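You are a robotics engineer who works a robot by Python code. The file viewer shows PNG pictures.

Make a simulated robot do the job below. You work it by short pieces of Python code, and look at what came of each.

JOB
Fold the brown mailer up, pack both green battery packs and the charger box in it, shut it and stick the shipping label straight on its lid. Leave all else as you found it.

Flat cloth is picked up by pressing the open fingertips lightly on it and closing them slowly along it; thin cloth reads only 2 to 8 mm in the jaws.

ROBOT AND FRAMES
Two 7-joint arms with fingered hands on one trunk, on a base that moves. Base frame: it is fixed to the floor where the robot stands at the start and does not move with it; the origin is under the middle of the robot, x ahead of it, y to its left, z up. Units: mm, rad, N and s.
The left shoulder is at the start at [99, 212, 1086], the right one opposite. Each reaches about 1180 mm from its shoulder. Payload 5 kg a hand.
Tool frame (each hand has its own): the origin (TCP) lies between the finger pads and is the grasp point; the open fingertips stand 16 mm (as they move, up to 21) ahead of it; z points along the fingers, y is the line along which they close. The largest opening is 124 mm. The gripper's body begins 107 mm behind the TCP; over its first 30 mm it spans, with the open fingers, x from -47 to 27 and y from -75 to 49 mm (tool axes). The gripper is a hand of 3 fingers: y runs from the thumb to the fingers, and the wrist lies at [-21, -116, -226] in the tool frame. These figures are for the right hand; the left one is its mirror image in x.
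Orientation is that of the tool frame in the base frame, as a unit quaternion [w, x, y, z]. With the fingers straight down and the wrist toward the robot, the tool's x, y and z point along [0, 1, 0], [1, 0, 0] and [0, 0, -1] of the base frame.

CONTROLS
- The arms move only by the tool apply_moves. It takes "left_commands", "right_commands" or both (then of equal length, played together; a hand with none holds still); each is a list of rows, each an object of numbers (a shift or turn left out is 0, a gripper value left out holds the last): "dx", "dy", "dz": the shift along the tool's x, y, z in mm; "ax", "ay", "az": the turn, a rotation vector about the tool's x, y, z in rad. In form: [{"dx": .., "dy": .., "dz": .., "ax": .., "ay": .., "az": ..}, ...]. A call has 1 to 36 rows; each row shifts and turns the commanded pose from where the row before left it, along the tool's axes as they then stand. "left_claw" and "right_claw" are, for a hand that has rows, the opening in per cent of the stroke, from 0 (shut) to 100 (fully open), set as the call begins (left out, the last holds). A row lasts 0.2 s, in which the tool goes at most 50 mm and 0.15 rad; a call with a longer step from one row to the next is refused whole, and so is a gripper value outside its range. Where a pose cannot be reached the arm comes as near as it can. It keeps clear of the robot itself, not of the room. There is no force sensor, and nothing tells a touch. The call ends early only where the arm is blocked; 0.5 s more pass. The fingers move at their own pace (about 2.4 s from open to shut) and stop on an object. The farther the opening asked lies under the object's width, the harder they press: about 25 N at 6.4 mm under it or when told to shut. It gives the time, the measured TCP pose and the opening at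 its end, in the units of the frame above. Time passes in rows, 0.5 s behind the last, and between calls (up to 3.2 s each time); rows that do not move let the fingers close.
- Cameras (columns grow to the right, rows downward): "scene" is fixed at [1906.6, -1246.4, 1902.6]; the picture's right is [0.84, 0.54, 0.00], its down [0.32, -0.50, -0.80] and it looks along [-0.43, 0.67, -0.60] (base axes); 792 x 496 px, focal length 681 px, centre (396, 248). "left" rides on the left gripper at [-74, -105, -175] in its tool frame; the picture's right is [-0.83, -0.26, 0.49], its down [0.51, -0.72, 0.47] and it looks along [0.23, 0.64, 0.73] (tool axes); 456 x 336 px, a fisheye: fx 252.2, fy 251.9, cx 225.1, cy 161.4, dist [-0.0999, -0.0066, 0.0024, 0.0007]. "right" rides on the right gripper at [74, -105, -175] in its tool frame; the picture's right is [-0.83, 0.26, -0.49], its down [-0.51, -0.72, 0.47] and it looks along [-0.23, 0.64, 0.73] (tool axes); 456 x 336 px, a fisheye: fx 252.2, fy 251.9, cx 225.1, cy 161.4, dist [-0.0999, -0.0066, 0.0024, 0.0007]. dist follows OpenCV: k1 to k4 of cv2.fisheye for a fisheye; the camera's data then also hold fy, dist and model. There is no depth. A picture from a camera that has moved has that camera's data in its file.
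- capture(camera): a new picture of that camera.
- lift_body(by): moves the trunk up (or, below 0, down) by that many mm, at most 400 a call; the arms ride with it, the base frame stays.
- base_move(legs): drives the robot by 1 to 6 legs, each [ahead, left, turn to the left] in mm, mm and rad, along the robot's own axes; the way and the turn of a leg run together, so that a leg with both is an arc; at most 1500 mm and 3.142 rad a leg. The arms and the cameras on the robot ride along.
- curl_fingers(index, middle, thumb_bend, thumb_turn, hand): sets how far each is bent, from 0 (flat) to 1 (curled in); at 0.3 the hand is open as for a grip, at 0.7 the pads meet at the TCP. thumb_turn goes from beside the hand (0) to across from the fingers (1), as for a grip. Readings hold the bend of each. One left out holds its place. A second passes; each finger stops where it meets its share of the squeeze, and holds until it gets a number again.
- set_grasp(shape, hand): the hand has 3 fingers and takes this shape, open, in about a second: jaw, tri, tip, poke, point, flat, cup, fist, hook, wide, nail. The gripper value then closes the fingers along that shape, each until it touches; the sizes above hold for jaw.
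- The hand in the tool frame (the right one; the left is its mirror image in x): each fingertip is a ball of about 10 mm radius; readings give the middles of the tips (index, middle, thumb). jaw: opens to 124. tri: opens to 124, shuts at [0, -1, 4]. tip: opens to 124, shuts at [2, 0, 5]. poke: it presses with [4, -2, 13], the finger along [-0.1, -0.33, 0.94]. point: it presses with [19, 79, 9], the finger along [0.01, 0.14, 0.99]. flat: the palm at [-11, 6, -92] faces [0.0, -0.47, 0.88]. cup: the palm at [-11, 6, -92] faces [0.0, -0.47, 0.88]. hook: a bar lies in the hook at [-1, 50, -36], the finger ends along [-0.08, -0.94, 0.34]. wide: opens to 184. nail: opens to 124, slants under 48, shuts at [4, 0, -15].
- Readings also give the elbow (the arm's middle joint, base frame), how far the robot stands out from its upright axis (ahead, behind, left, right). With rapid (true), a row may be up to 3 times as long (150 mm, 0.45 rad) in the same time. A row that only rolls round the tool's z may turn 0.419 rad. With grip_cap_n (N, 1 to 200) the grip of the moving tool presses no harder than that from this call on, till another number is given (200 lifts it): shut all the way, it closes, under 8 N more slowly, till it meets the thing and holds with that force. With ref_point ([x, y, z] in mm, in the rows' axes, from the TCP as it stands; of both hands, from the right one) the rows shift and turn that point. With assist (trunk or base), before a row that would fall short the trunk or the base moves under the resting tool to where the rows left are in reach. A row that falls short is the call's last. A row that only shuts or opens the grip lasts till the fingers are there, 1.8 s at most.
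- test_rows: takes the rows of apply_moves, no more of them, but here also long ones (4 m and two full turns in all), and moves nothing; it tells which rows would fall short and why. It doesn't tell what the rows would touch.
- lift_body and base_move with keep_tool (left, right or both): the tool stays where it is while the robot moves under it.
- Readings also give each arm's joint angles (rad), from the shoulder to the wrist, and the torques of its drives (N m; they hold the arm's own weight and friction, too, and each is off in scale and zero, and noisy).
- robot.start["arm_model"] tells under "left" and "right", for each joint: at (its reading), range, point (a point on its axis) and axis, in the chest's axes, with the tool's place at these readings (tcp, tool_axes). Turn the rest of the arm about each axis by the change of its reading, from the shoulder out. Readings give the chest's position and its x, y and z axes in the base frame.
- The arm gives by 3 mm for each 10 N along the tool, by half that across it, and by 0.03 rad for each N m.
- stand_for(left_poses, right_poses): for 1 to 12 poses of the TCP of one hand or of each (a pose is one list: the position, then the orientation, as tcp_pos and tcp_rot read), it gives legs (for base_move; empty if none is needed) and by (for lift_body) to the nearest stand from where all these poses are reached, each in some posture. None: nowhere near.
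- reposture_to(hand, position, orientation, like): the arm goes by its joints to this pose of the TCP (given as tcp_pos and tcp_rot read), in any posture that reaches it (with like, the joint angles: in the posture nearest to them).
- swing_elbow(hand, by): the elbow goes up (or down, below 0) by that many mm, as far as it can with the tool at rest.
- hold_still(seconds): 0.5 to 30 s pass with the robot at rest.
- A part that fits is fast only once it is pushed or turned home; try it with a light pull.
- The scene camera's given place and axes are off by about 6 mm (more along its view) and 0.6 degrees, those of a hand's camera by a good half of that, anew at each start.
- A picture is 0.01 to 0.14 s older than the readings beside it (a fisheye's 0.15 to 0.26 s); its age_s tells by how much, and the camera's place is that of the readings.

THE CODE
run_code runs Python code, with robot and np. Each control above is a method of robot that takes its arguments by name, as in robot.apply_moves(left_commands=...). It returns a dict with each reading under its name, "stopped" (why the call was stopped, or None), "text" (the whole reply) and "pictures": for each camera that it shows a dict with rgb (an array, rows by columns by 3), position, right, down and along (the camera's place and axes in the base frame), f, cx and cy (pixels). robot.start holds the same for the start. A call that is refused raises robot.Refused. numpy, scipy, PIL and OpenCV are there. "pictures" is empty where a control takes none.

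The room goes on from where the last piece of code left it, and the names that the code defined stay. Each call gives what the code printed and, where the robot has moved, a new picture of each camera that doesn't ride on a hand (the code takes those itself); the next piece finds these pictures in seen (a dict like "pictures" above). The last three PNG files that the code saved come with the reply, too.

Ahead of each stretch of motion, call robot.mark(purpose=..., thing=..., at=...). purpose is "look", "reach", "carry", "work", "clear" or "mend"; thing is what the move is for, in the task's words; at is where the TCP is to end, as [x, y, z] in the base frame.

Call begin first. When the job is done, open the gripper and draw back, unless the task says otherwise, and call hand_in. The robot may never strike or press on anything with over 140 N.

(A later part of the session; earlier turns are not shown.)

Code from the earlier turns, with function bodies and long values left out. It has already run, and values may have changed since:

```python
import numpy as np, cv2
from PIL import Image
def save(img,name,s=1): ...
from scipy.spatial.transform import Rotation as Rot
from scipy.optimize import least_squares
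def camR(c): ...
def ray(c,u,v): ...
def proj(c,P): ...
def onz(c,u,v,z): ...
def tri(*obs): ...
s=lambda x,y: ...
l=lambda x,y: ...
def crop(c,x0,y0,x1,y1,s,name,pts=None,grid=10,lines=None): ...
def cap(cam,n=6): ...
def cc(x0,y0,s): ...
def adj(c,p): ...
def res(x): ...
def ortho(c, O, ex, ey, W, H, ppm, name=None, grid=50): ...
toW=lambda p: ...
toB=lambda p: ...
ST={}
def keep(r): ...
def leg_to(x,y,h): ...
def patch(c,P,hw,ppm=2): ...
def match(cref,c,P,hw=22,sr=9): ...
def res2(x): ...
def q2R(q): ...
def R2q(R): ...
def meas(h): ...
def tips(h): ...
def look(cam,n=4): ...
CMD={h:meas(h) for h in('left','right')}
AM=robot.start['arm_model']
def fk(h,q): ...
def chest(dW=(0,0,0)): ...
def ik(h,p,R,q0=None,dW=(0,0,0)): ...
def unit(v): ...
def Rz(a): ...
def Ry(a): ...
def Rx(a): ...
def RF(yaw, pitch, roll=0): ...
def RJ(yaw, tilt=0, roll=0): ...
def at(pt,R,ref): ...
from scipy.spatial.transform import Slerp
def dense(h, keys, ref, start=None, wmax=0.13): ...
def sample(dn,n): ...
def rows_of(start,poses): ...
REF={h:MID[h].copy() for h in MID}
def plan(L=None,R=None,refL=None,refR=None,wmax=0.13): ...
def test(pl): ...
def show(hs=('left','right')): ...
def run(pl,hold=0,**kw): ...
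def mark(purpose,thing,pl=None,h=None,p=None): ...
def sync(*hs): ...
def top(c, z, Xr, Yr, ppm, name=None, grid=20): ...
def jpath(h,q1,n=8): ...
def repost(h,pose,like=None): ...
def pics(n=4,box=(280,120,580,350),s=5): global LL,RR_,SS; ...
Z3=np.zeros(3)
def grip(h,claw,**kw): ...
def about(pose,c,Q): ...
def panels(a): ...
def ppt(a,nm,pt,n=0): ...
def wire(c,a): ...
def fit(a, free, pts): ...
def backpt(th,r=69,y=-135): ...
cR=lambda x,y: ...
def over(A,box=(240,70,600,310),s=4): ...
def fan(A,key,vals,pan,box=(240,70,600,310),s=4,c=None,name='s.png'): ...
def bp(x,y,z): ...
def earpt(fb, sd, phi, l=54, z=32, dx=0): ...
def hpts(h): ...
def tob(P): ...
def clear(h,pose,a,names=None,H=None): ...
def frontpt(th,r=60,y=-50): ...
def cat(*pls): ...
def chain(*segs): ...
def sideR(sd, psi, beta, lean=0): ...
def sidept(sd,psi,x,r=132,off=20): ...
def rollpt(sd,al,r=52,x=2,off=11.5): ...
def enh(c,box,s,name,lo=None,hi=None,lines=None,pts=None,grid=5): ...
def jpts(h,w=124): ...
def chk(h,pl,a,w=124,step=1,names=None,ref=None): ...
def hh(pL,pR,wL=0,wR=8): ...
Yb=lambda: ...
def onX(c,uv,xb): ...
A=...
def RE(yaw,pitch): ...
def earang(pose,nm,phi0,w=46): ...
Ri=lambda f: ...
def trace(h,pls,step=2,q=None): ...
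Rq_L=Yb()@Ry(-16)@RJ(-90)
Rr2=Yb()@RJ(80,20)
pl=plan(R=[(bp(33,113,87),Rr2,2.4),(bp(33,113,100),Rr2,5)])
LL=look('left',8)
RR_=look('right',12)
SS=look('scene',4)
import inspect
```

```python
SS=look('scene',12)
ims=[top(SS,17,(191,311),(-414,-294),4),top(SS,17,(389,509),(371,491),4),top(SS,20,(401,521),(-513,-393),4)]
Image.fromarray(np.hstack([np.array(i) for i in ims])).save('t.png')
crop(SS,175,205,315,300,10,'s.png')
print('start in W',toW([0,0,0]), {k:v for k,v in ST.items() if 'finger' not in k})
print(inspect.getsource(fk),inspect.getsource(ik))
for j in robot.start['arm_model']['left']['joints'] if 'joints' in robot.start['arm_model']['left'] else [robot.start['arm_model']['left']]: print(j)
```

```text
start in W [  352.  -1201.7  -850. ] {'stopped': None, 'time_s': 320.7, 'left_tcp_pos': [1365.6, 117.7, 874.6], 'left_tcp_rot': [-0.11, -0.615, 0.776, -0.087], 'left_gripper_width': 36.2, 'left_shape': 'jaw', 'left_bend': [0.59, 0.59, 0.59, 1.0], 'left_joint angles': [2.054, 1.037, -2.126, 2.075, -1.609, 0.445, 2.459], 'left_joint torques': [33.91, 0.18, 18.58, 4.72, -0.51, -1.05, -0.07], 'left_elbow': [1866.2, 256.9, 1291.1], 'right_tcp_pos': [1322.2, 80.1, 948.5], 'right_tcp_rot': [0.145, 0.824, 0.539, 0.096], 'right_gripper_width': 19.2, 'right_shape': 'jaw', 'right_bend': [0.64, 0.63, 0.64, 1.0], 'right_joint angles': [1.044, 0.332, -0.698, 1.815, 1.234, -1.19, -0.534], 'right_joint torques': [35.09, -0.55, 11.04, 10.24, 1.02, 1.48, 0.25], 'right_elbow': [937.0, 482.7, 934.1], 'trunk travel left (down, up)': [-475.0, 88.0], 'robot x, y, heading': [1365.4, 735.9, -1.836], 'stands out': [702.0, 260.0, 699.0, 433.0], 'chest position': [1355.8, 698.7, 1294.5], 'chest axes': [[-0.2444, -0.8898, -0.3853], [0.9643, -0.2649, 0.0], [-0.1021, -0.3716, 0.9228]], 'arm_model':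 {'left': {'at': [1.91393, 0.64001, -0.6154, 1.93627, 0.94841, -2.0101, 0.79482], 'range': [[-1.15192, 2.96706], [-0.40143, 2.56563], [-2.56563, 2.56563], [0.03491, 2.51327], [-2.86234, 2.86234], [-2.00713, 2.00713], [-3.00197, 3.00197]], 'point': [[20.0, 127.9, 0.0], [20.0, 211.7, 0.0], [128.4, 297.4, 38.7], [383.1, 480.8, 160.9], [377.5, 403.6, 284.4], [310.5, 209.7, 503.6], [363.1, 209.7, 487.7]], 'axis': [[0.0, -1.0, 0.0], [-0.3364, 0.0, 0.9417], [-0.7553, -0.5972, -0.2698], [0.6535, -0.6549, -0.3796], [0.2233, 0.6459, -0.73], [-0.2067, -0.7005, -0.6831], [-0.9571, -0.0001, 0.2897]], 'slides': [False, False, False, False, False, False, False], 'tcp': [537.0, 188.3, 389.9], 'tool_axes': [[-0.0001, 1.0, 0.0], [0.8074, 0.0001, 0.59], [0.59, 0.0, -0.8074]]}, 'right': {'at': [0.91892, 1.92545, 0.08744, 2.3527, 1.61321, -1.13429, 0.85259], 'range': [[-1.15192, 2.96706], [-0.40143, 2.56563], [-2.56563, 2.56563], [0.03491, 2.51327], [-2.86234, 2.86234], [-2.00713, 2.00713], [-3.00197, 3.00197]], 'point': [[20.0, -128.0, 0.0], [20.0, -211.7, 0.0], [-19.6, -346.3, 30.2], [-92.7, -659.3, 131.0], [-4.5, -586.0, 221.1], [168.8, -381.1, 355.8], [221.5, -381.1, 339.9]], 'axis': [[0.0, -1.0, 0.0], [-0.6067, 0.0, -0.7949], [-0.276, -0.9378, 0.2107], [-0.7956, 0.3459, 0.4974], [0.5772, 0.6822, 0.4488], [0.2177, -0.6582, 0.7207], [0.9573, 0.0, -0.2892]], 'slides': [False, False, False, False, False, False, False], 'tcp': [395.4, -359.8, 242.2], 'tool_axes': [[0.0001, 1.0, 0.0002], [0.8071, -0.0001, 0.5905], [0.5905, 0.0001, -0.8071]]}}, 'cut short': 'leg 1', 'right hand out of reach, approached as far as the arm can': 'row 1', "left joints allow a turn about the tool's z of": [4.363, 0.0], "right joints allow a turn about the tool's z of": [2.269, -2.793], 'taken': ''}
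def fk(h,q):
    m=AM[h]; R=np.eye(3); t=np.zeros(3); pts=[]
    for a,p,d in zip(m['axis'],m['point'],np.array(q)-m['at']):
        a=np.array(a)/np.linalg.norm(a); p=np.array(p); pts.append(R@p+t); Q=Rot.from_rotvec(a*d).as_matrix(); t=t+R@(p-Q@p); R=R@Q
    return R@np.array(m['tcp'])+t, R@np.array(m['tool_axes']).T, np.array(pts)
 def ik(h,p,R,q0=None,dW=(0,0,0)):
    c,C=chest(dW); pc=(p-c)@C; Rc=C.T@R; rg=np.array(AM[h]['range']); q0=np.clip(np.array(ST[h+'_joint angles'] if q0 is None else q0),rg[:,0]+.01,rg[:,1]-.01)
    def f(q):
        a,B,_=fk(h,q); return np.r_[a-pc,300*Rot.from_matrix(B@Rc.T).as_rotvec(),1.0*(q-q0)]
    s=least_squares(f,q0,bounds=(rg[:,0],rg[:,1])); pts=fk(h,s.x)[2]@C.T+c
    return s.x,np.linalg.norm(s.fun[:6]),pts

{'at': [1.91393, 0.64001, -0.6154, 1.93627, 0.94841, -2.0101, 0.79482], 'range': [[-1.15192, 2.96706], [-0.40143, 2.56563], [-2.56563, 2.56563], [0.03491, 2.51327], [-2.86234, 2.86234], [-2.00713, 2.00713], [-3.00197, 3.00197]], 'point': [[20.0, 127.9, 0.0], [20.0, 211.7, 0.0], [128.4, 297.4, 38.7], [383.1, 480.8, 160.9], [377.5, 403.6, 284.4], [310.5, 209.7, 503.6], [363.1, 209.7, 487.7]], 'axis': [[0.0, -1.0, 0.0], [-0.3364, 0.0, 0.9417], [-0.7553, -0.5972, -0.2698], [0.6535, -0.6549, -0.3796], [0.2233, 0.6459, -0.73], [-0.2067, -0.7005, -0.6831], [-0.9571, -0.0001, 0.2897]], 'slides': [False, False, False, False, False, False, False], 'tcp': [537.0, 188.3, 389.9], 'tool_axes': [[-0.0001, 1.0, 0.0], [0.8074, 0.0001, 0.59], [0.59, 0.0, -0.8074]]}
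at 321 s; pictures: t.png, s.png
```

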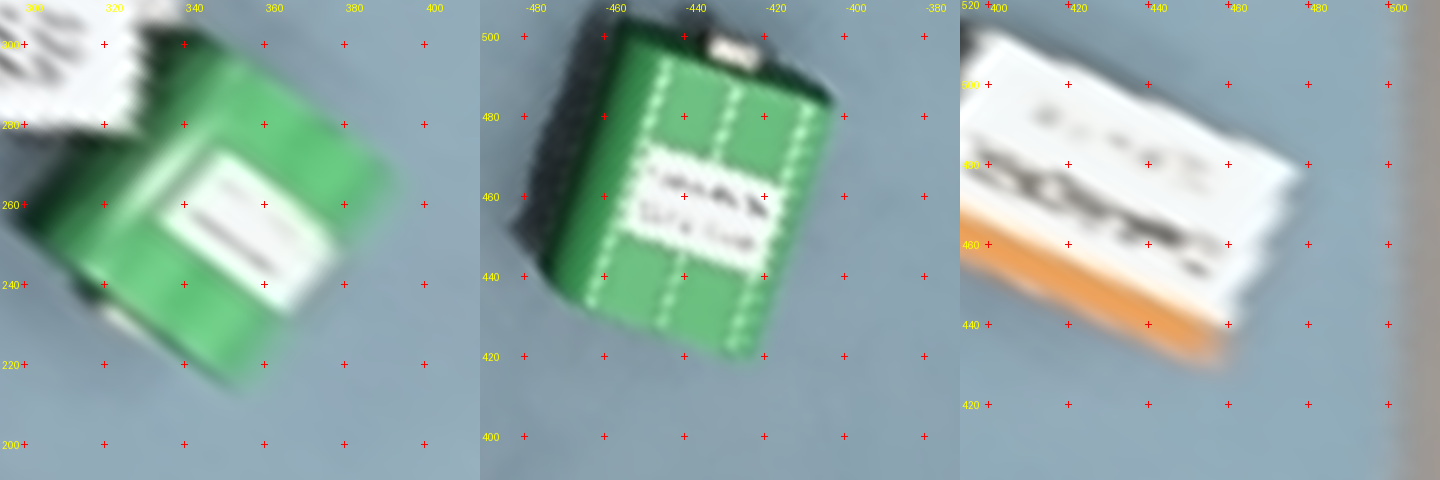

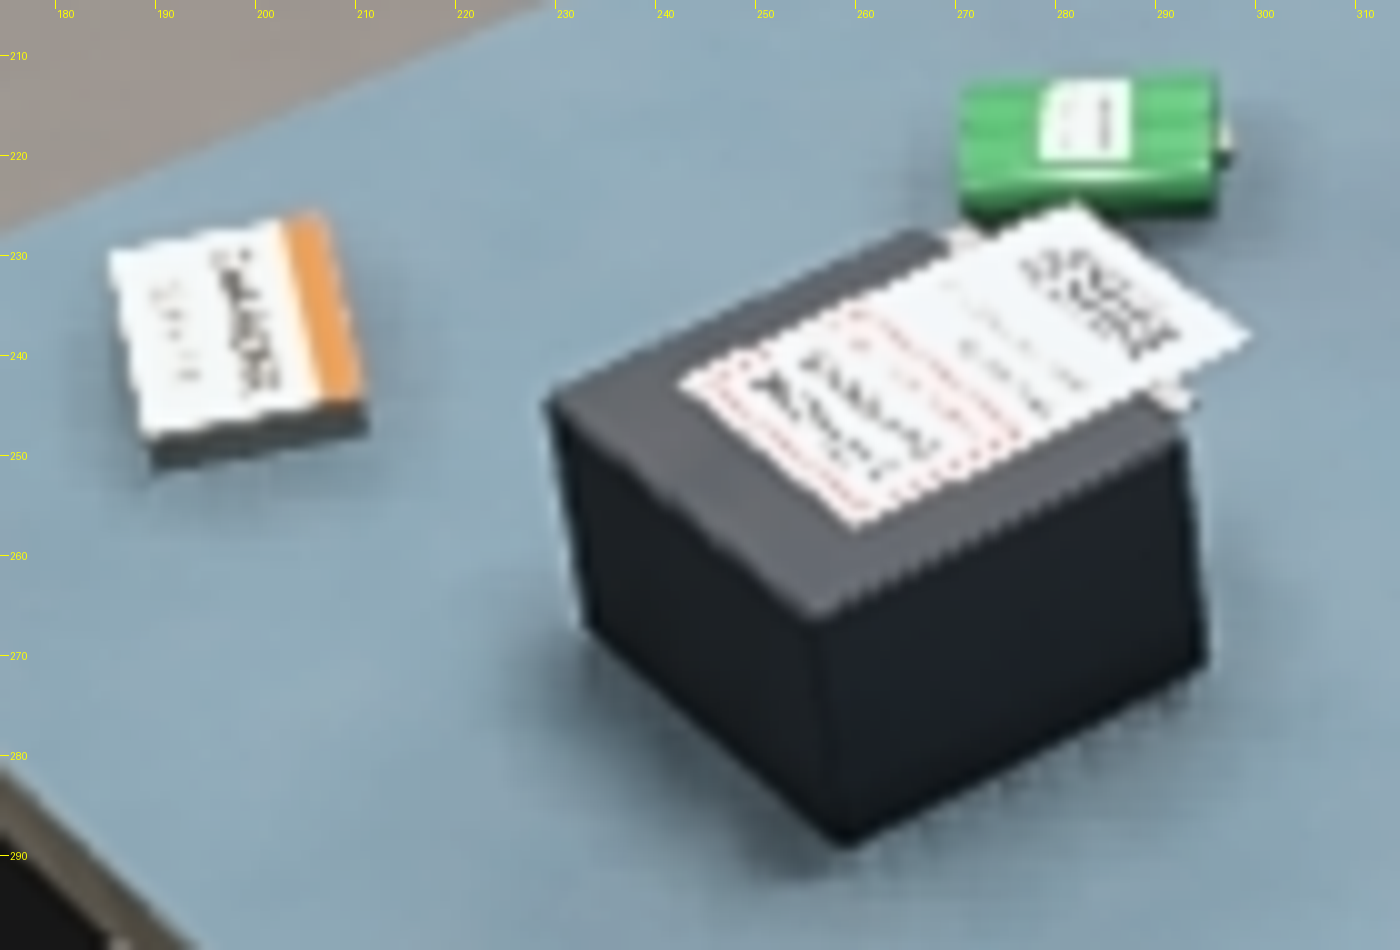

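```python
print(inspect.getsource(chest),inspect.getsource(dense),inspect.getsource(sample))
save(np.array(top(SS,0,(-150,620),(-560,800),1,grid=50)),'t.png',1)
dW=(250,0,0)
def tr(h,poses,q,dW=dW,n=6,pr=True):
    # interpolate through key poses, print the joints at the keys
    out=[]
    for (p0,R0),(p1,R1) in zip(poses[:-1],poses[1:]):
        rv=Rot.from_matrix(R1@R0.T).as_rotvec()
        for s in np.linspace(0,1,n+1)[1:]:
            q,e,pts=ik(h,p0+(p1-p0)*s,Rot.from_rotvec(rv*s).as_matrix()@R0,q,dW)
        if pr: print(p1.round(),q.round(2),round(e,1),'el',pts[3].round(),'wr',pts[5].round())
    return q
P=lambda *a:np.array(a,float)
qL=ST['left_joint angles']; qR=ST['right_joint angles']
print('left, same branch')
q=tr('left',[CMD['left'],(P(92,85,24),Rq_L),(P(80,85,130),Rq_L),(P(-60,140,170),RJ(-160)),(P(0,200,230),RJ(-230)),(P(90,205,250),RJ(-287))],qL,(0,0,0))
q2=tr('left',[(P(340,205,250),RJ(73)),(P(457,439,120),RJ(73)),(P(457,439,12),RJ(73)),(P(457,439,150),RJ(73)),(P(250,230,250),RJ(73)),(P(80,100,200),RJ(80)),(P(90,0,130),RJ(90)),(P(90,0,12),RJ(90))],q)
print('right')
q=tr('right',[CMD['right'],(P(-80,-150,130),RJ(70,10)),(P(4,-354,130),RJ(55))],qR,(0,0,0))
q3=tr('right',[(P(254,-354,130),RJ(55)),(P(254,-354,12),RJ(55)),(P(200,-330,130),RJ(60)),(P(110,-66,130),RJ(90)),(P(125,-66,12),RJ(90)),(P(110,-66,130),RJ(90)),(P(130,-300,150),RJ(50)),(P(467,-425,120),RJ(-27)),(P(467,-425,10),RJ(-27)),(P(110,-300,150),RJ(-10)),(P(110,-33,130),RJ(0)),(P(110,-33,30),RJ(0))],q)
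```

```text
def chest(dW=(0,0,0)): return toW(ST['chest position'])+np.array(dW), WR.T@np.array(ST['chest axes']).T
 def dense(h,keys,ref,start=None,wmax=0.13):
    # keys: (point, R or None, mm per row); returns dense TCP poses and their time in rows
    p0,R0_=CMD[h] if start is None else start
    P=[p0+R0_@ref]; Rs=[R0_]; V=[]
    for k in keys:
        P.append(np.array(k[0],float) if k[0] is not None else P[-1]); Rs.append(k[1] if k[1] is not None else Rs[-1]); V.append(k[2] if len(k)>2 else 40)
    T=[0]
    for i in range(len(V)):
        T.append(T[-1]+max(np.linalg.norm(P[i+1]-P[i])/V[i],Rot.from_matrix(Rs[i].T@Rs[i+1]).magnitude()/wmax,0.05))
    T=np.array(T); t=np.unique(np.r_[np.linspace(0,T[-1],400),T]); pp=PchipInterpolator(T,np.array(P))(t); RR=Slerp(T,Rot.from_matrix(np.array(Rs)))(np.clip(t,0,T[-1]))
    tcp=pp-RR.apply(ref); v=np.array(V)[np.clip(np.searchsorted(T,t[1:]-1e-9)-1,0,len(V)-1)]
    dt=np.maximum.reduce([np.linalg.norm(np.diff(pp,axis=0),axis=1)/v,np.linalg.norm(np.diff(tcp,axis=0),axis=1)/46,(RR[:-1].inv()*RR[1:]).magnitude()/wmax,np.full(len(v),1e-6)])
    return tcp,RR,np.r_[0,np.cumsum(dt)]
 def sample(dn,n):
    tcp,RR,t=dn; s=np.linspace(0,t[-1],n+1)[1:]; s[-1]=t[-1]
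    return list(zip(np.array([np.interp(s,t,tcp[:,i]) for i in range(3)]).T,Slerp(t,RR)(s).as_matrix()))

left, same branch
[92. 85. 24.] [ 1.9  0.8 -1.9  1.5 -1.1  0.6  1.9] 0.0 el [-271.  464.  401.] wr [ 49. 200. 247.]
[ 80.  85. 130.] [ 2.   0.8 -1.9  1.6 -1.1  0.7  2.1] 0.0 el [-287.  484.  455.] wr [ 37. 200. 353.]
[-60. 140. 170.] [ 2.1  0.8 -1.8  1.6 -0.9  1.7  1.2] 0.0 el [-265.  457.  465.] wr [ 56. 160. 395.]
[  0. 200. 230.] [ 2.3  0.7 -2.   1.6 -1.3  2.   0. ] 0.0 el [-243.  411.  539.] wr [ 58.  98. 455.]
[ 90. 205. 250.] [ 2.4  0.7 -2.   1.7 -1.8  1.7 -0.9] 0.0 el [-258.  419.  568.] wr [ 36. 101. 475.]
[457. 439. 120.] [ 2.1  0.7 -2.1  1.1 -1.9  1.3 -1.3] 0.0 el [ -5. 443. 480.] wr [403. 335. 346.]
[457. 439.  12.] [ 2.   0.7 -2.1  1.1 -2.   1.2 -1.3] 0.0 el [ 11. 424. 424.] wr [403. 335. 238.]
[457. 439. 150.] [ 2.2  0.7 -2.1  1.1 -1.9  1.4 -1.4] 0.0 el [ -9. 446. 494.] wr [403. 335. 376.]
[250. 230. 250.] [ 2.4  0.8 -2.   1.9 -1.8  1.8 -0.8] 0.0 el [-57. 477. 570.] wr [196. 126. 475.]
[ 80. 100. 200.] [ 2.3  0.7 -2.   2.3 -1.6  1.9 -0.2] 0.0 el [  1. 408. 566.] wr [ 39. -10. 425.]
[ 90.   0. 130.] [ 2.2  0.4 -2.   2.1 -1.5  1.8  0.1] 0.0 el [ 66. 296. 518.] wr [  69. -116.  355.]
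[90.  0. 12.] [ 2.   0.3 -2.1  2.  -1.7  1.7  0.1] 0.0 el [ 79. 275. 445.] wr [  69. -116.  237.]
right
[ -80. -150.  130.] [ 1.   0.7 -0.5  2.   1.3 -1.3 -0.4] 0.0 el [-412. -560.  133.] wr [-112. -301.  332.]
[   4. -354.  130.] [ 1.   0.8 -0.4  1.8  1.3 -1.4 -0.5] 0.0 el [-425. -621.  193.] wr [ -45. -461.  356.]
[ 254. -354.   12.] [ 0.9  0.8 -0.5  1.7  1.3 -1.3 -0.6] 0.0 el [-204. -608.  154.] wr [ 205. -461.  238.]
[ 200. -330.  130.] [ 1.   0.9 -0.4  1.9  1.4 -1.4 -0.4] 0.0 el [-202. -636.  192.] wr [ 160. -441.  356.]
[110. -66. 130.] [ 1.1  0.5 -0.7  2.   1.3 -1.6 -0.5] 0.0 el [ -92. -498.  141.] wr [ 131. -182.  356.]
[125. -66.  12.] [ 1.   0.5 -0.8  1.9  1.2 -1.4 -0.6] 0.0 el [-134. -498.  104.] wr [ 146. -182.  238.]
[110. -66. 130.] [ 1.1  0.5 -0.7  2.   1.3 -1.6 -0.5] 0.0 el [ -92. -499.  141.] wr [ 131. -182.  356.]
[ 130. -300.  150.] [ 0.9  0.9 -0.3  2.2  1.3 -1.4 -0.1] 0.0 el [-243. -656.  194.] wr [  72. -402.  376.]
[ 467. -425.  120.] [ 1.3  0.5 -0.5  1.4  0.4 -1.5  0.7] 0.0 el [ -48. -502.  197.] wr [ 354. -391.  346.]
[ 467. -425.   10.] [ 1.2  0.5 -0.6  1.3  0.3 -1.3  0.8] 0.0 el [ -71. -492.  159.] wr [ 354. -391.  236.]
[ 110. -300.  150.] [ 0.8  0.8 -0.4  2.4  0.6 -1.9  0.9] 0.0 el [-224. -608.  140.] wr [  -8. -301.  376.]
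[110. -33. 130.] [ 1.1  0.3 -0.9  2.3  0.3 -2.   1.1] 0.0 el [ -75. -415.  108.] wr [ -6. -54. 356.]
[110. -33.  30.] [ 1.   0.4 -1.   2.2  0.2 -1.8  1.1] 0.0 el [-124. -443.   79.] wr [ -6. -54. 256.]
at 321 s; pictures: t.png
```

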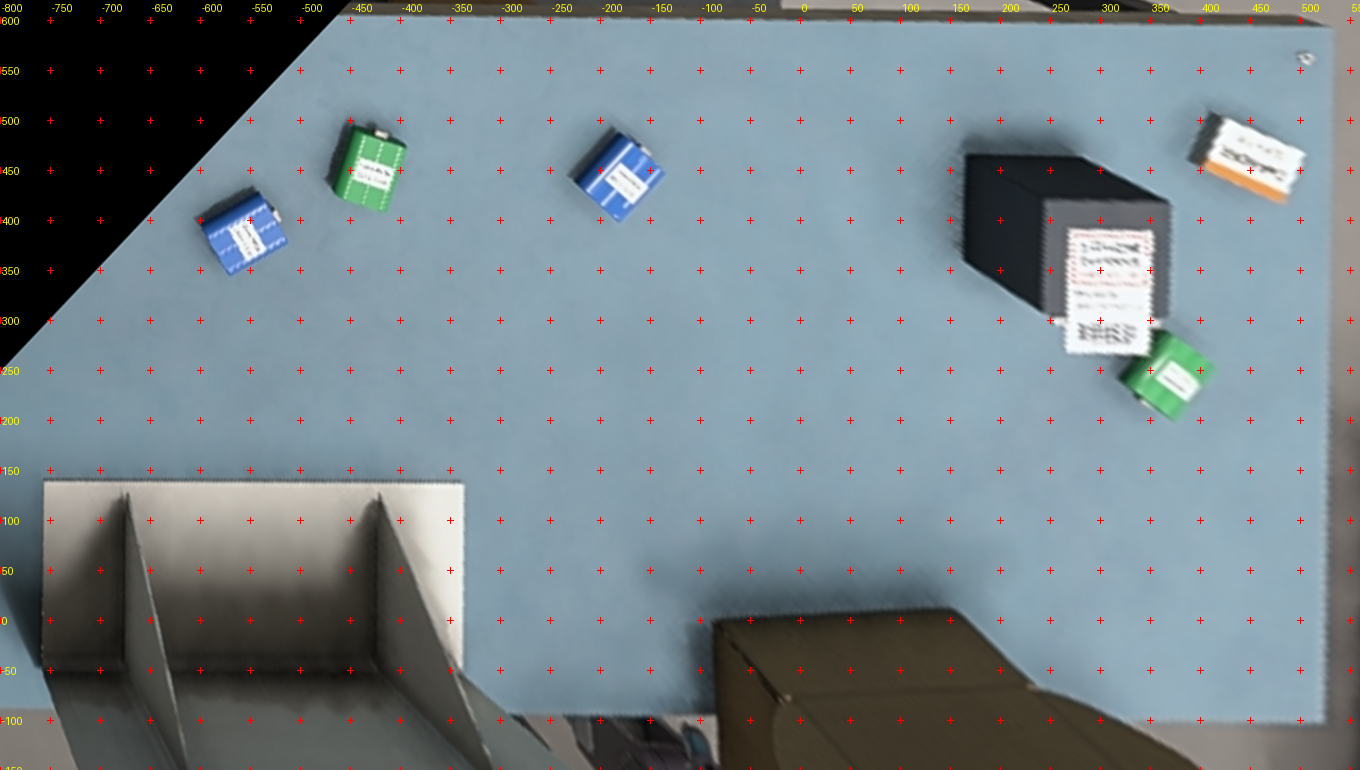

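```python
A2=dict(A,x=118.,yaw=0.5)
def dust(h,a,l=47,r=105,gam=19,tilt=-18):
    T=panels(a)['DL' if h=='left' else 'DR'][0]; sg=1 if h=='left' else -1
    el=T[:3,0]; er=-sg*T[:3,1]; y=-T[:3,2]; g=np.radians(gam); t=np.radians(tilt)
    z=-(er*np.cos(g)+el*np.sin(g)); y,z=y*np.cos(t)-z*np.sin(t), z*np.cos(t)+y*np.sin(t)
    return T[:3,3]+l*el+r*er, np.column_stack([np.cross(y,z),y,z])
def lidA(a,th,al=None,be=None):
    b=dict(a,lid=180-a['B']-th)
    if al is not None: b['DL']=b['DR']=al
    if be is not None: b['tuck']=be
    return b
def elbow_ik(h,p,R,q0,ez,dW):
    c,C=chest(dW); pc=(p-c)@C; Rc=C.T@R; rg=np.array(AM[h]['range'])
    def f(q):
        a,B,pts=fk(h,q); return np.r_[a-pc,300*Rot.from_matrix(B@Rc.T).as_rotvec(),0.1*((C@pts[3]+c)[2]-ez)]
    s=least_squares(f,np.clip(q0,rg[:,0]+.01,rg[:,1]-.01),bounds=(rg[:,0],rg[:,1])); return s.x
for dW in ((250,0,0),(250,0,80)):
  print(dW)
  for h,q0,ez in (('left',[2.2,.6,-2,2,-2.5,1.5,-2],480),('left',[1.8,.9,-1.4,1.9,1,-1.5,1],450),('right',[1.8,.9,-1.4,1.9,1,-1.5,1],400)):
    ks=[dust(h,lidA(A2,th,al,30)) for th,al in((95,0),(95,45),(85,90),(62,97),(40,97))]
    q=elbow_ik(h,*ks[0],q0,ez,dW); print(h); tr(h,[ks[0]]+ks,q,dW)
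for th,al in((95,0),(95,45),(85,90),(62,97),(40,97)):
    a=lidA(A2,th,al,30); pl_,pr_=dust('left',a),dust('right',a)
    print(th,al,hh(pl_,pr_,3,3),{k:v for k,v in clear('left',pl_,a,None,jpts('left',3)).items() if v[0]<25})
```

```text
(250, 0, 0)
left
[208. 123. 180.] [ 2.2  1.1 -1.9  1.9 -1.5  1.  -2.2] 0.0 el [-111.  545.  480.] wr [187. 224. 413.]
[175. 109. 183.] [ 2.2  1.  -1.9  2.2 -1.9  1.3 -1. ] 0.0 el [-106.  539.  495.] wr [ 95. 151. 421.]
[144.  75. 176.] [ 2.1  0.8 -1.9  2.3 -2.   1.7  0.1] 0.0 el [-23. 464. 493.] wr [ 23.  34. 396.]
[109.  69. 147.] [ 2.   0.7 -2.   2.5 -2.5  1.9  0.6] 0.0 el [  9. 428. 436.] wr [-83.  15. 304.]
[ 89.  69. 108.] [ 2.1  0.3 -2.6  2.5 -2.6  2.   1.2] 10.3 el [ 81. 256. 486.] wr [-141.   13.  190.]
left
[208. 123. 180.] [ 2.   1.1 -1.7  1.9  1.6 -1.1  1. ] 0.0 el [-113.  548.  450.] wr [187. 224. 413.]
[175. 109. 183.] [ 2.1  1.1 -1.7  2.2  1.2 -1.4  2.1] 0.0 el [-107.  544.  460.] wr [ 95. 151. 421.]
[144.  75. 176.] [ 1.6  0.8 -1.3  2.3  0.9 -2.   3. ] 4.8 el [-41. 472. 333.] wr [ 25.  38. 396.]
[109.  69. 147.] [ 1.1  0.8 -1.2  2.5  0.2 -2.   3. ] 32.9 el [-130.  477.  191.] wr [-78.  49. 293.]
[ 89.  69. 108.] [ 0.5  0.6 -0.9  2.5 -0.8 -1.8  2.7] 0.0 el [-314.  396.   29.] wr [-148.   14.  182.]
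right
[ 211. -188.  180.] [ 1.8  0.9 -1.5  1.9  1.5 -1.2  1. ] 0.0 el [ -85. -636.  400.] wr [ 192. -290.  413.]
[ 178. -175.  183.] [ 1.9  0.9 -1.5  2.2  1.2 -1.5  2.1] 0.0 el [ -74. -627.  407.] wr [  98. -219.  421.]
[ 146. -142.  176.] [ 1.7  0.7 -1.4  2.3  0.9 -2.   3. ] 13.8 el [ -18. -550.  329.] wr [  30. -114.  396.]
[ 111. -136.  147.] [ 1.2  0.7 -1.2  2.5  0.2 -2.   3. ] 43.4 el [-107. -558.  180.] wr [ -75. -129.  289.]
[  91. -137.  108.] [ 0.6  0.5 -1.   2.4 -0.8 -1.8  2.6] 0.0 el [-310. -457.    3.] wr [-147.  -86.  182.]
(250, 0, 80)
left
[208. 123. 180.] [ 1.8  1.1 -1.6  1.9 -1.7  1.  -2.2] 0.0 el [-111.  545.  480.] wr [187. 224. 413.]
[175. 109. 183.] [ 1.8  1.  -1.6  2.2 -2.1  1.3 -1.1] 0.0 el [-107.  542.  476.] wr [ 95. 151. 421.]
[144.  75. 176.] [ 1.7  0.8 -1.6  2.3 -2.3  1.8 -0. ] 0.0 el [-37. 471. 429.] wr [ 23.  34. 396.]
[109.  69. 147.] [ 1.6  0.8 -1.8  2.4 -2.8  2.   0.3] 0.0 el [-39. 451. 368.] wr [-83.  15. 304.]
[ 89.  69. 108.] [ 1.9  0.3 -2.6  2.3 -2.8  2.   1.2] 15.3 el [ 76. 282. 476.] wr [-137.   18.  191.]
left
[208. 123. 180.] [ 1.7  1.1 -1.5  1.9  1.4 -1.1  1. ] 0.0 el [-116.  545.  450.] wr [187. 224. 413.]
[175. 109. 183.] [ 1.7  1.  -1.5  2.2  1.  -1.4  2. ] 0.0 el [-113.  542.  443.] wr [ 95. 151. 421.]
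[144.  75. 176.] [ 1.5  0.8 -1.4  2.3  0.8 -1.9  3. ] 0.0 el [-57. 468. 363.] wr [ 23.  34. 396.]
[109.  69. 147.] [ 0.7  0.6 -0.9  2.4 -0.3 -2.   2.6] 0.0 el [-236.  391.  128.] wr [-83.  15. 304.]
[ 89.  69. 108.] [ 0.6  0.7 -1.1  2.3 -0.8 -1.7  3. ] 0.0 el [-301.  427.  132.] wr [-148.   14.  182.]
right
[ 211. -188.  180.] [ 1.6  0.9 -1.3  1.9  1.3 -1.2  1. ] 0.0 el [ -95. -627.  400.] wr [ 192. -290.  413.]
[ 178. -175.  183.] [ 1.5  0.9 -1.3  2.1  0.9 -1.5  2. ] 0.0 el [ -90. -618.  386.] wr [  98. -219.  421.]
[ 146. -142.  176.] [ 1.5  0.7 -1.4  2.2  0.8 -2.   3. ] 0.9 el [ -36. -539.  342.] wr [  24. -103.  396.]
[ 111. -136.  147.] [ 0.7  0.4 -0.9  2.4 -0.4 -2.   2.5] 0.0 el [-249. -435.   90.] wr [-82. -86. 304.]
[  91. -137.  108.] [ 0.6  0.5 -1.1  2.3 -0.8 -1.7  2.9] 0.0 el [-316. -486.   96.] wr [-147.  -86.  182.]
95 0 (265, 18, 18) {'DL': (-2, 4)}
95 45 (175, 18, 18) {'DL': (-2, 0)}
85 90 (20, 17, 17) {'DL': (-2, 0)}
62 97 (-16, 17, 17) {'DL': (-2, 0)}
40 97 (-16, 17, 17) {'FL': (7, 4), 'DL': (-2, 0), 'OL': (4, 4), 'IL': (1, 4)}
at 321 s; pictures: none, as the robot has not moved
```

```python
def dust(h,a,l=47,r=105,gam=19,tilt=-10,lead=0):
    T=panels(a)['DL' if h=='left' else 'DR'][0]; sg=1 if h=='left' else -1
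    el=T[:3,0]; er=-sg*T[:3,1]; n=T[:3,2]; g=np.radians(gam); t=np.radians(tilt); d=np.radians(lead)
    y=n*np.cos(d)-el*np.sin(d); e2=el*np.cos(d)+n*np.sin(d)
    z=-(er*np.cos(g)+e2*np.sin(g)); y,z=y*np.cos(t)-z*np.sin(t), z*np.cos(t)+y*np.sin(t)
    return T[:3,3]+l*el+r*er, np.column_stack([np.cross(y,z),y,z])
for dW in ((250,0,0),(250,0,80),(210,0,80)):
  print(dW)
  for h,q0,ez in (('left',[2.2,.6,-2,2,-1,1.5,1],520),('right',[2.2,.6,-2,1.7,2,-1.5,-2],500)):
    ks=[dust(h,lidA(A2,th,al,30)) for th,al in((95,0),(95,45),(85,90),(62,97),(40,97))]
    q=elbow_ik(h,*ks[0],q0,ez,dW); print(h); tr(h,[ks[0]]+ks,q,dW)
for th,al in((95,0),(95,45),(85,90),(62,97),(40,97)):
    a=lidA(A2,th,al,30); pl_,pr_=dust('left',a),dust('right',a)
    print(th,al,hh(pl_,pr_,3,3),{k:v for k,v in clear('left',pl_,a,None,jpts('left',3)).items() if v[0]<25})
```

```text
(250, 0, 0)
left
[208. 123. 180.] [ 2.2  0.8 -2.   1.6 -0.8  1.5  0.6] 0.0 el [-24. 459. 520.] wr [303. 182. 409.]
[175. 109. 183.] [ 2.4  0.9 -2.1  1.9 -0.8  1.   1.4] 0.0 el [-85. 513. 542.] wr [207. 203. 417.]
[144.  75. 176.] [ 2.6  0.9 -2.4  2.3 -1.8  0.6  3. ] 0.0 el [-108.  512.  593.] wr [ 64. 149. 406.]
[109.  69. 147.] [ 1.2  1.1 -1.1  2.5 -2.7  1.1  3. ] 10.4 el [-182.  555.  271.] wr [-50. 136. 322.]
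[ 89.  69. 108.] [ 0.1  0.2 -0.1  2.5 -2.8  0.9  1.6] 14.3 el [-500.  234.  -22.] wr [-126.  135.  195.]
right
[ 211. -188.  180.] [ 2.2  0.7 -1.9  1.6  2.4 -1.5 -2.5] 0.0 el [  -6. -546.  500.] wr [ 307. -246.  409.]
[ 178. -175.  183.] [ 2.3  0.8 -2.   1.9  2.3 -1.  -1.7] 0.0 el [ -59. -602.  529.] wr [ 211. -269.  417.]
[ 146. -142.  176.] [ 2.5  0.8 -2.2  2.2  1.3 -0.6 -0.1] 0.0 el [ -75. -596.  587.] wr [  67. -217.  406.]
[ 111. -136.  147.] [ 2.1  0.9 -2.1  2.5  0.3 -1.   0.4] 0.0 el [ -72. -625.  463.] wr [ -59. -205.  323.]
[  91. -137.  108.] [ 1.5  0.9 -1.9  2.5 -0.5 -1.2  0.3] 1.1 el [-128. -641.  288.] wr [-132. -205.  207.]
(250, 0, 80)
left
[208. 123. 180.] [ 2.   0.8 -1.9  1.6 -0.9  1.5  0.6] 0.0 el [-20. 464. 520.] wr [303. 182. 409.]
[175. 109. 183.] [ 2.1  1.  -1.9  1.9 -1.   1.   1.4] 0.0 el [-78. 522. 535.] wr [207. 203. 417.]
[144.  75. 176.] [ 2.1  1.  -2.   2.2 -2.   0.7  2.9] 0.0 el [-102.  541.  530.] wr [ 64. 149. 406.]
[109.  69. 147.] [ 0.9  1.  -1.   2.5 -2.9  1.   2.9] 0.0 el [-226.  545.  289.] wr [-61. 135. 323.]
[ 89.  69. 108.] [-0.   0.3 -0.2  2.4 -2.9  0.7  1.8] 0.0 el [-530.  289.   80.] wr [-135.  134.  208.]
right
[ 211. -188.  180.] [ 1.9  0.7 -1.8  1.6  2.2 -1.5 -2.4] 0.0 el [  -3. -549.  500.] wr [ 307. -246.  409.]
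[ 178. -175.  183.] [ 2.   0.8 -1.8  1.9  2.1 -1.  -1.6] 0.0 el [ -54. -610.  518.] wr [ 211. -269.  417.]
[ 146. -142.  176.] [ 2.   0.9 -1.9  2.2  1.1 -0.8 -0.2] 0.0 el [ -70. -625.  512.] wr [  67. -217.  406.]
[ 111. -136.  147.] [ 1.6  0.9 -1.8  2.4  0.1 -1.   0.2] 0.0 el [-104. -637.  409.] wr [ -59. -205.  323.]
[  91. -137.  108.] [ 1.4  0.9 -1.9  2.4 -0.6 -1.1  0.3] 0.0 el [-145. -633.  324.] wr [-132. -206.  208.]
(210, 0, 80)
left
[208. 123. 180.] [ 2.   0.7 -1.9  1.4 -0.9  1.6  0.6] 0.0 el [-40. 440. 520.] wr [303. 182. 409.]
[175. 109. 183.] [ 2.1  0.9 -1.9  1.8 -1.   1.1  1.4] 0.0 el [-97. 503. 538.] wr [207. 203. 417.]
[144.  75. 176.] [ 2.1  1.  -2.   2.1 -2.   0.7  2.8] 0.0 el [-123.  525.  548.] wr [ 64. 149. 406.]
[109.  69. 147.] [ 1.1  1.1 -1.2  2.4 -2.8  0.9  3. ] 0.0 el [-226.  546.  327.] wr [-61. 135. 323.]
[ 89.  69. 108.] [ 0.1  0.3 -0.2  2.4 -2.9  0.7  1.8] 0.0 el [-523.  299.   70.] wr [-135.  134.  208.]
right
[ 211. -188.  180.] [ 1.9  0.6 -1.8  1.4  2.2 -1.6 -2.5] 0.0 el [ -26. -524.  500.] wr [ 307. -246.  409.]
[ 178. -175.  183.] [ 2.   0.8 -1.8  1.7  2.1 -1.1 -1.7] 0.0 el [ -76. -591.  520.] wr [ 211. -269.  417.]
[ 146. -142.  176.] [ 2.   0.8 -1.9  2.1  1.1 -0.7 -0.2] 0.0 el [ -95. -611.  530.] wr [  67. -217.  406.]
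[ 111. -136.  147.] [ 1.7  0.9 -1.8  2.3  0.2 -0.9  0.2] 0.0 el [-132. -631.  421.] wr [ -59. -205.  323.]
[  91. -137.  108.] [ 1.4  0.9 -1.8  2.3 -0.6 -1.   0.4] 0.0 el [-172. -629.  333.] wr [-132. -206.  208.]
95 0 (257, 4, 4) {'lid': (20, 4), 'DL': (-1, 4)}
95 45 (178, 6, 6) {'lid': (20, 4), 'DL': (-1, 0), 'tuck': (23, 13)}
85 90 (77, 3, 3) {'lid': (19, 4), 'DL': (-1, 0), 'tuck': (4, 13)}
62 97 (57, 3, 3) {'lid': (17, 4), 'DL': (-1, 4), 'tuck': (0, 13)}
40 97 (57, 3, 3) {'FL': (22, 8), 'lid': (17, 4), 'DL': (-1, 0), 'tuck': (0, 13), 'OL': (19, 8), 'IL': (19, 8)}
at 321 s; pictures: none, as the robot has not moved
```

```python
REF['left']=Z3.copy(); REF['right']=Z3.copy()
pL0=CMD['left'][0]; print(pL0,tob(pL0),tob(meas('left')[0]),tob(tips('left')))
pL1=pL0+Yb()@P(0,-9,0)
pl1=plan(L=[(pL1,None,3)],R=[(bp(15,40,135),RJ(78,16),35),(P(-70,-130,140),RJ(70,10),45)])
chk('right',pl1,A,19,1)
print([hh(a,b,30,19)[0] for a,b in zip(pl1['left'],pl1['right'])])
test(pl1)
```

```text
[-99.9  92.3  23.4] [-26.5 126.   23.4] [-23.1 127.2  24.6] [[-29.2 100.7  17.3]
 [ -7.1  99.6  25.1]
 [-22.2 154.3  20.7]]
[ 20.  69. 122.] [('lid', 36, 5), ('tuck', 36, 13), ('DL', 38, 6)] low 104
[ 15.  38. 135.] [('lid', 42, 5), ('tuck', 43, 13), ('DL', 55, 6)] low 118
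[  9.  -7. 138.] [('lid', 46, 6), ('tuck', 49, 13), ('B', 71, 4)] low 122
[  5. -52. 140.] [('lid', 48, 6), ('tuck', 53, 13), ('IR', 61, 8)] low 124
[  1. -97. 140.] [('OR', 47, 8), ('IR', 47, 8), ('lid', 50, 6)] low 125
[22, 31, 57, 93, 130]
5 rows: every row is in reach
left fingertips at the last pose, as now bent (base frame): [[1332.0, 136.0, 868.0], [1325.0, 115.0, 876.0], [1383.0, 116.0, 871.0]]
right fingertips at the last pose, as now bent (base frame): [[1163.0, 144.0, 988.0], [1151.0, 125.0, 988.0], [1126.0, 160.0, 982.0]]
at 321 s; pictures: scene
```

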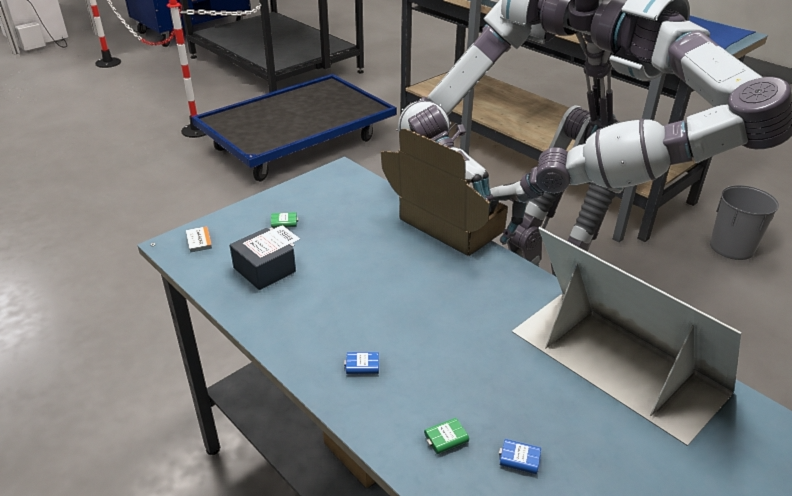

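```python
pl1=plan(L=[(pL0+Yb()@P(0,-10,0),None,3),(None,None,3)],R=[(bp(15,40,135),RJ(78,16),35),(P(-55,-130,140),RJ(70,10),45),(P(4,-354,135),RJ(55),45)])
n=len(pl1['left']); pl1['left']=[(pL0+Yb()@P(0,-10*min(1,(i+1)/3),0),CMD['left'][1]) for i in range(n)]
mark('reach','brown mailer (left wall)',pl1,'left')
run(pl1,left_claw=0,right_claw=66)
```

```text
t 324.1 rows 11
left tcp [-98.2  81.5  23.7] off [ 1.6 -0.7  0.3] rot mrad [ 1.4 -0.5  5.5] ref off [ 1.6 -0.7  0.3] w 10.8 [0.65, 0.68, 0.72, 1.0]
   tips [[-105.2, 62.4, 19.0], [-81.2, 68.7, 23.5], [-98.8, 89.2, 22.1]] elbow [-347.  536.  441.] q [2.072, 1.012, -2.142, 2.086, -1.655, 0.435, 2.524]
right tcp [   3.5 -356.7  131.5] off [-0.5 -2.7 -3.5] rot mrad [1.5 8.3 2.4] ref off [-0.5 -2.7 -3.5] w 80.8 [0.44, 0.44, 0.44, 0.99]
   tips [[25.5, -311.6, 127.1], [45.0, -324.7, 126.3], [-26.7, -398.4, 127.8]] elbow [-427. -623.  194.] q [1.052, 0.845, -0.433, 1.785, 1.349, -1.414, -0.447]
at 324 s; pictures: scene
```

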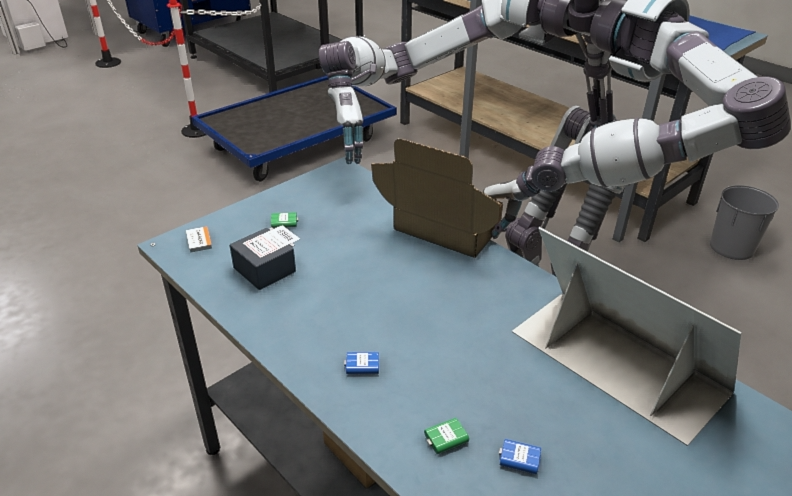

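```python
pics(); over(A); save(np.array(top(SS,0,(-170,120),(-260,200),3,grid=50)),'t.png',1)
```

```text
at 324 s; pictures: s.png, l.png, t.png
```

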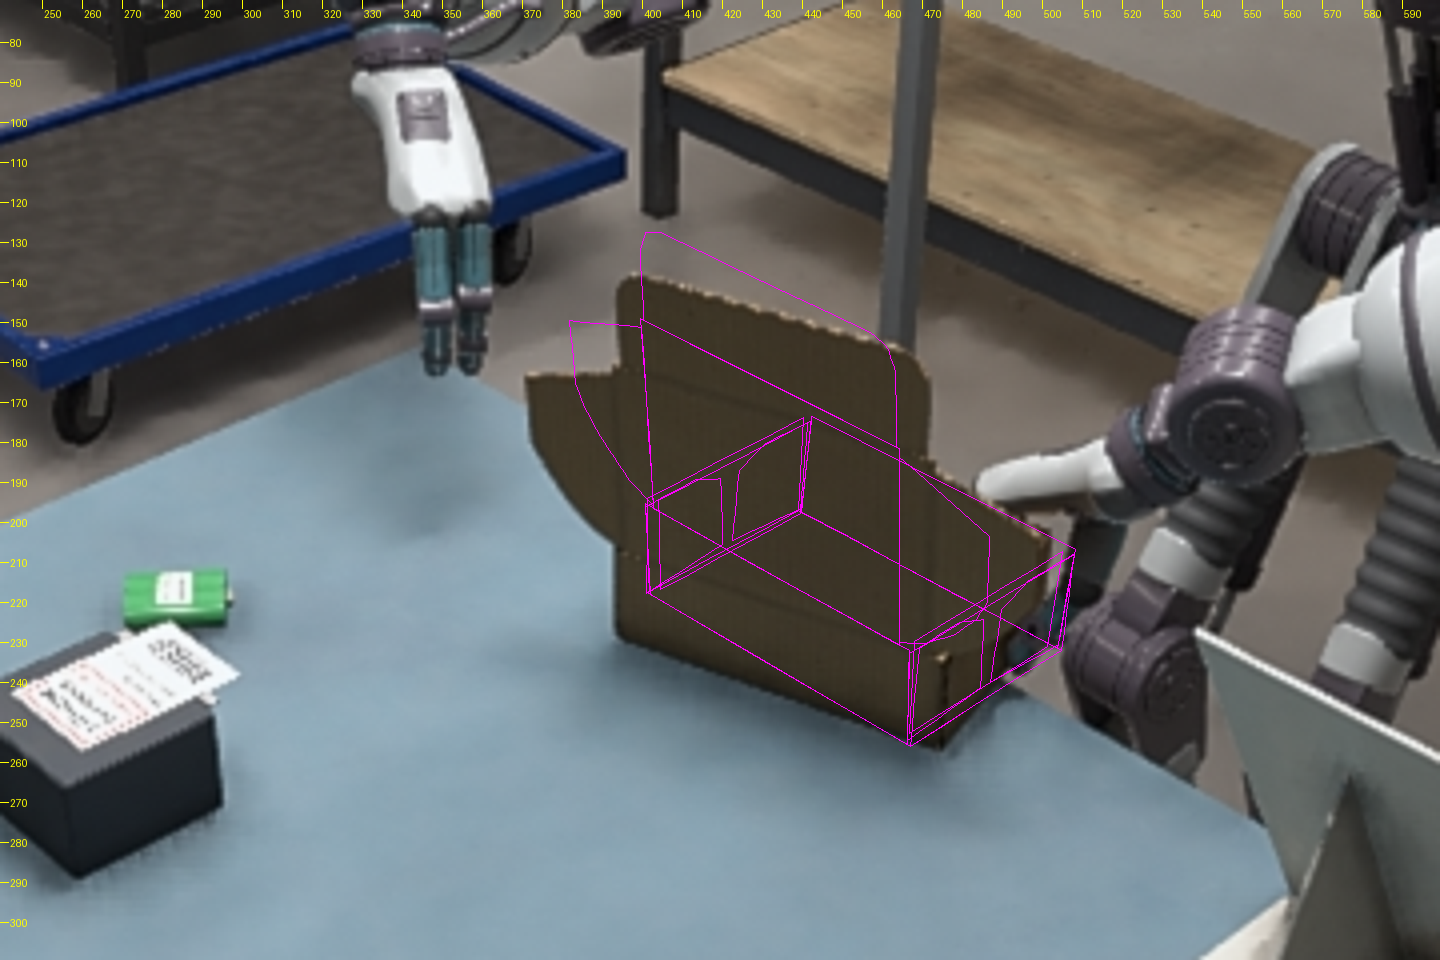

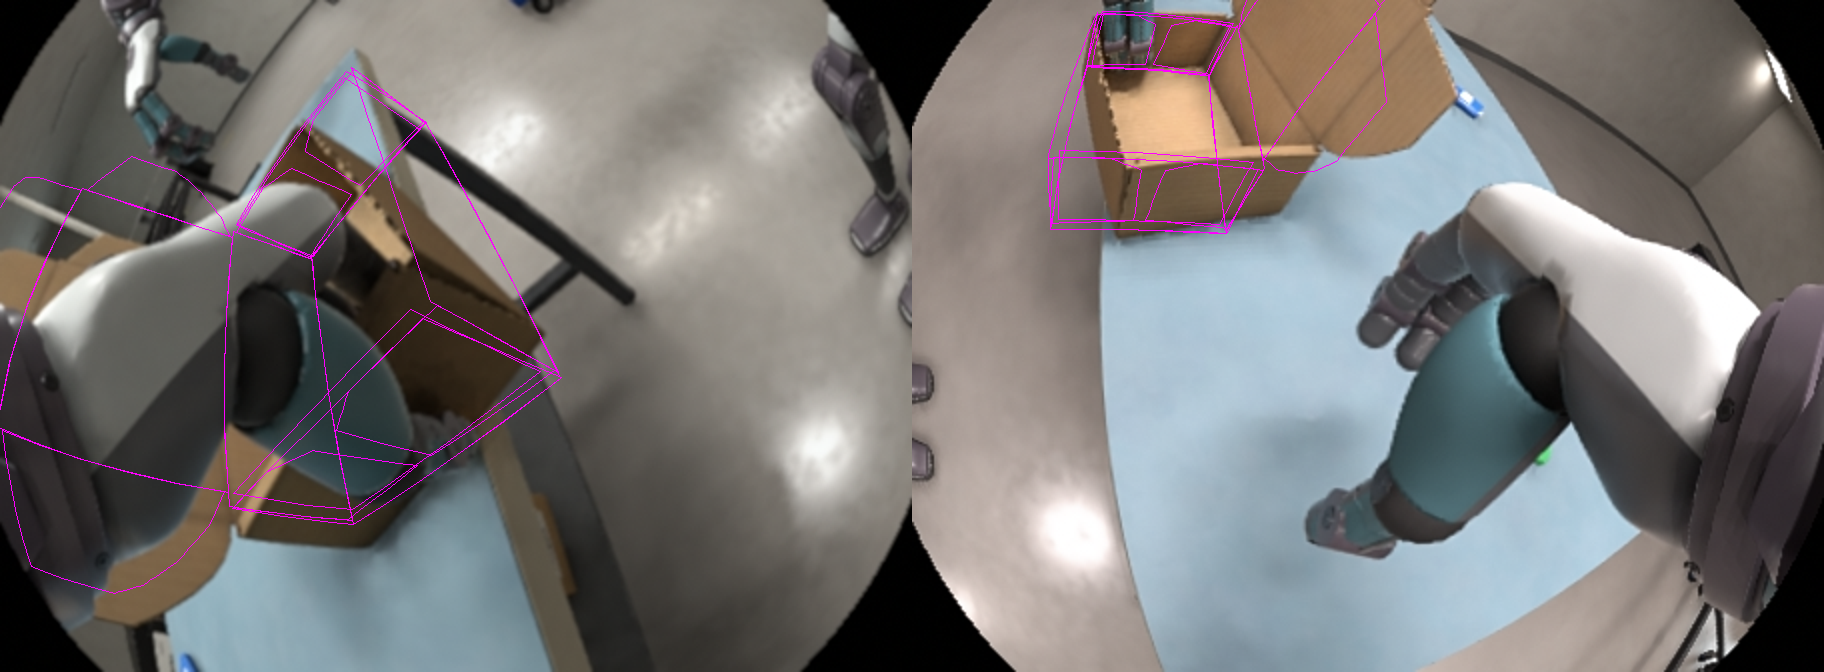

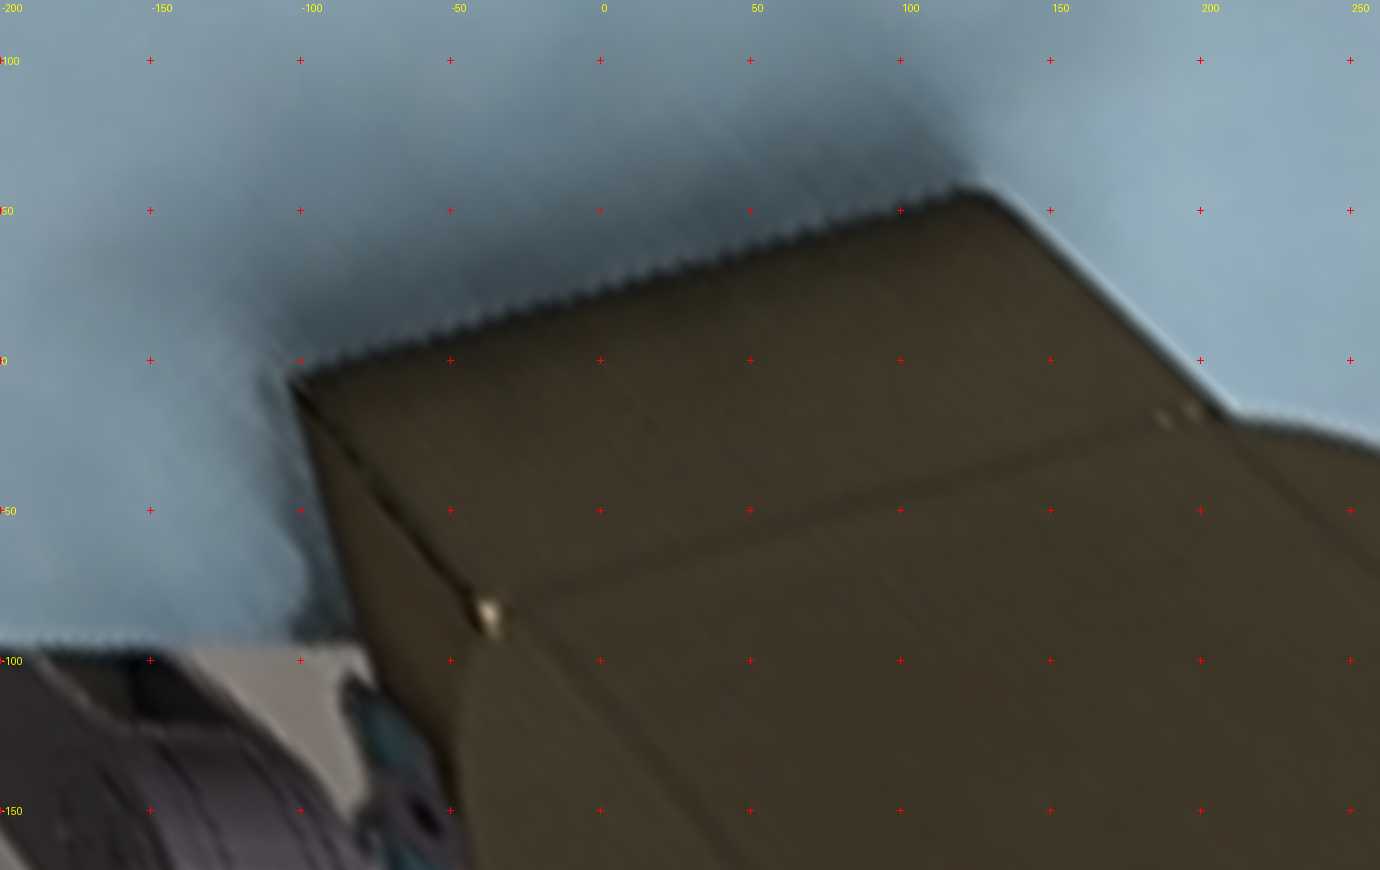

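```python
A=fit(dict(A,yaw=15,x=-50,y=-30),['x','y','yaw'],[(SS,(474.3,256.3),'base',(77.5,121)),(SS,(393.3,228.8),'base',(77.5,-121)),(RR_,(103,118.5),'base',(-77.5,-121)),(RR_,(185.5,106.5),'base',(77.5,-121))])
print(tob(tips('left')),tob(meas('left')[0]))
def boxin(h,a):  # hand pose in the box frame
    p,R=CMD[h]; return tob(p),Yb().T@R
pb,Rb=boxin('left',A); Agoal=dict(A,x=150.,y=-35.,yaw=-0.5)
pg=Rz(Agoal['yaw'])@pb+[Agoal['x'],Agoal['y'],0]; Rg=Rz(Agoal['yaw'])@Rb
pl2=plan(L=[(CMD['left'][0]+(pg-CMD['left'][0])*0.1,Slerp([0,1],Rot.from_matrix([CMD['left'][1],Rg]))(0.05).as_matrix(),12),(CMD['left'][0]+(pg-CMD['left'][0])*0.9,Slerp([0,1],Rot.from_matrix([CMD['left'][1],Rg]))(0.9).as_matrix(),24),(pg,Rg,12)])
test(pl2); trace('left',pl2['left'],3); print(pg)
```

```text
{'x': -44.4, 'y': -28.4, 'yaw': 15.0} px 2.9
[[-35.3 103.5  19. ]
 [-10.5 103.3  23.5]
 [-22.1 127.7  22.1]] [-23.5 120.1  23.7]
12 rows: every row is in reach
left fingertips at the last pose, as now bent (base frame): [[1292.0, -81.0, 871.0], [1286.0, -105.0, 876.0], [1312.0, -100.0, 874.0]]
[-14. 119.  23.] [ 2.1  1.  -2.1  2.  -1.6  0.4  2.4] 0.0 elbow [-341.  535.  442.] wrist [-130.  198.  246.]
[ 41. 105.  23.] [ 2.   0.9 -2.   1.9 -1.3  0.5  2.1] 0.0 elbow [-321.  518.  421.] wrist [-65. 202. 246.]
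[107.  89.  23.] [ 1.9  0.9 -1.9  1.7 -1.1  0.7  1.8] 0.0 elbow [-292.  490.  399.] wrist [ 11. 205. 246.]
[173.  72.  23.] [ 1.8  0.8 -1.8  1.4 -1.   0.8  1.6] 0.0 elbow [-258.  448.  378.] wrist [ 90. 208. 246.]
[126.2  86.5  23.4]
at 324 s; pictures: scene
```

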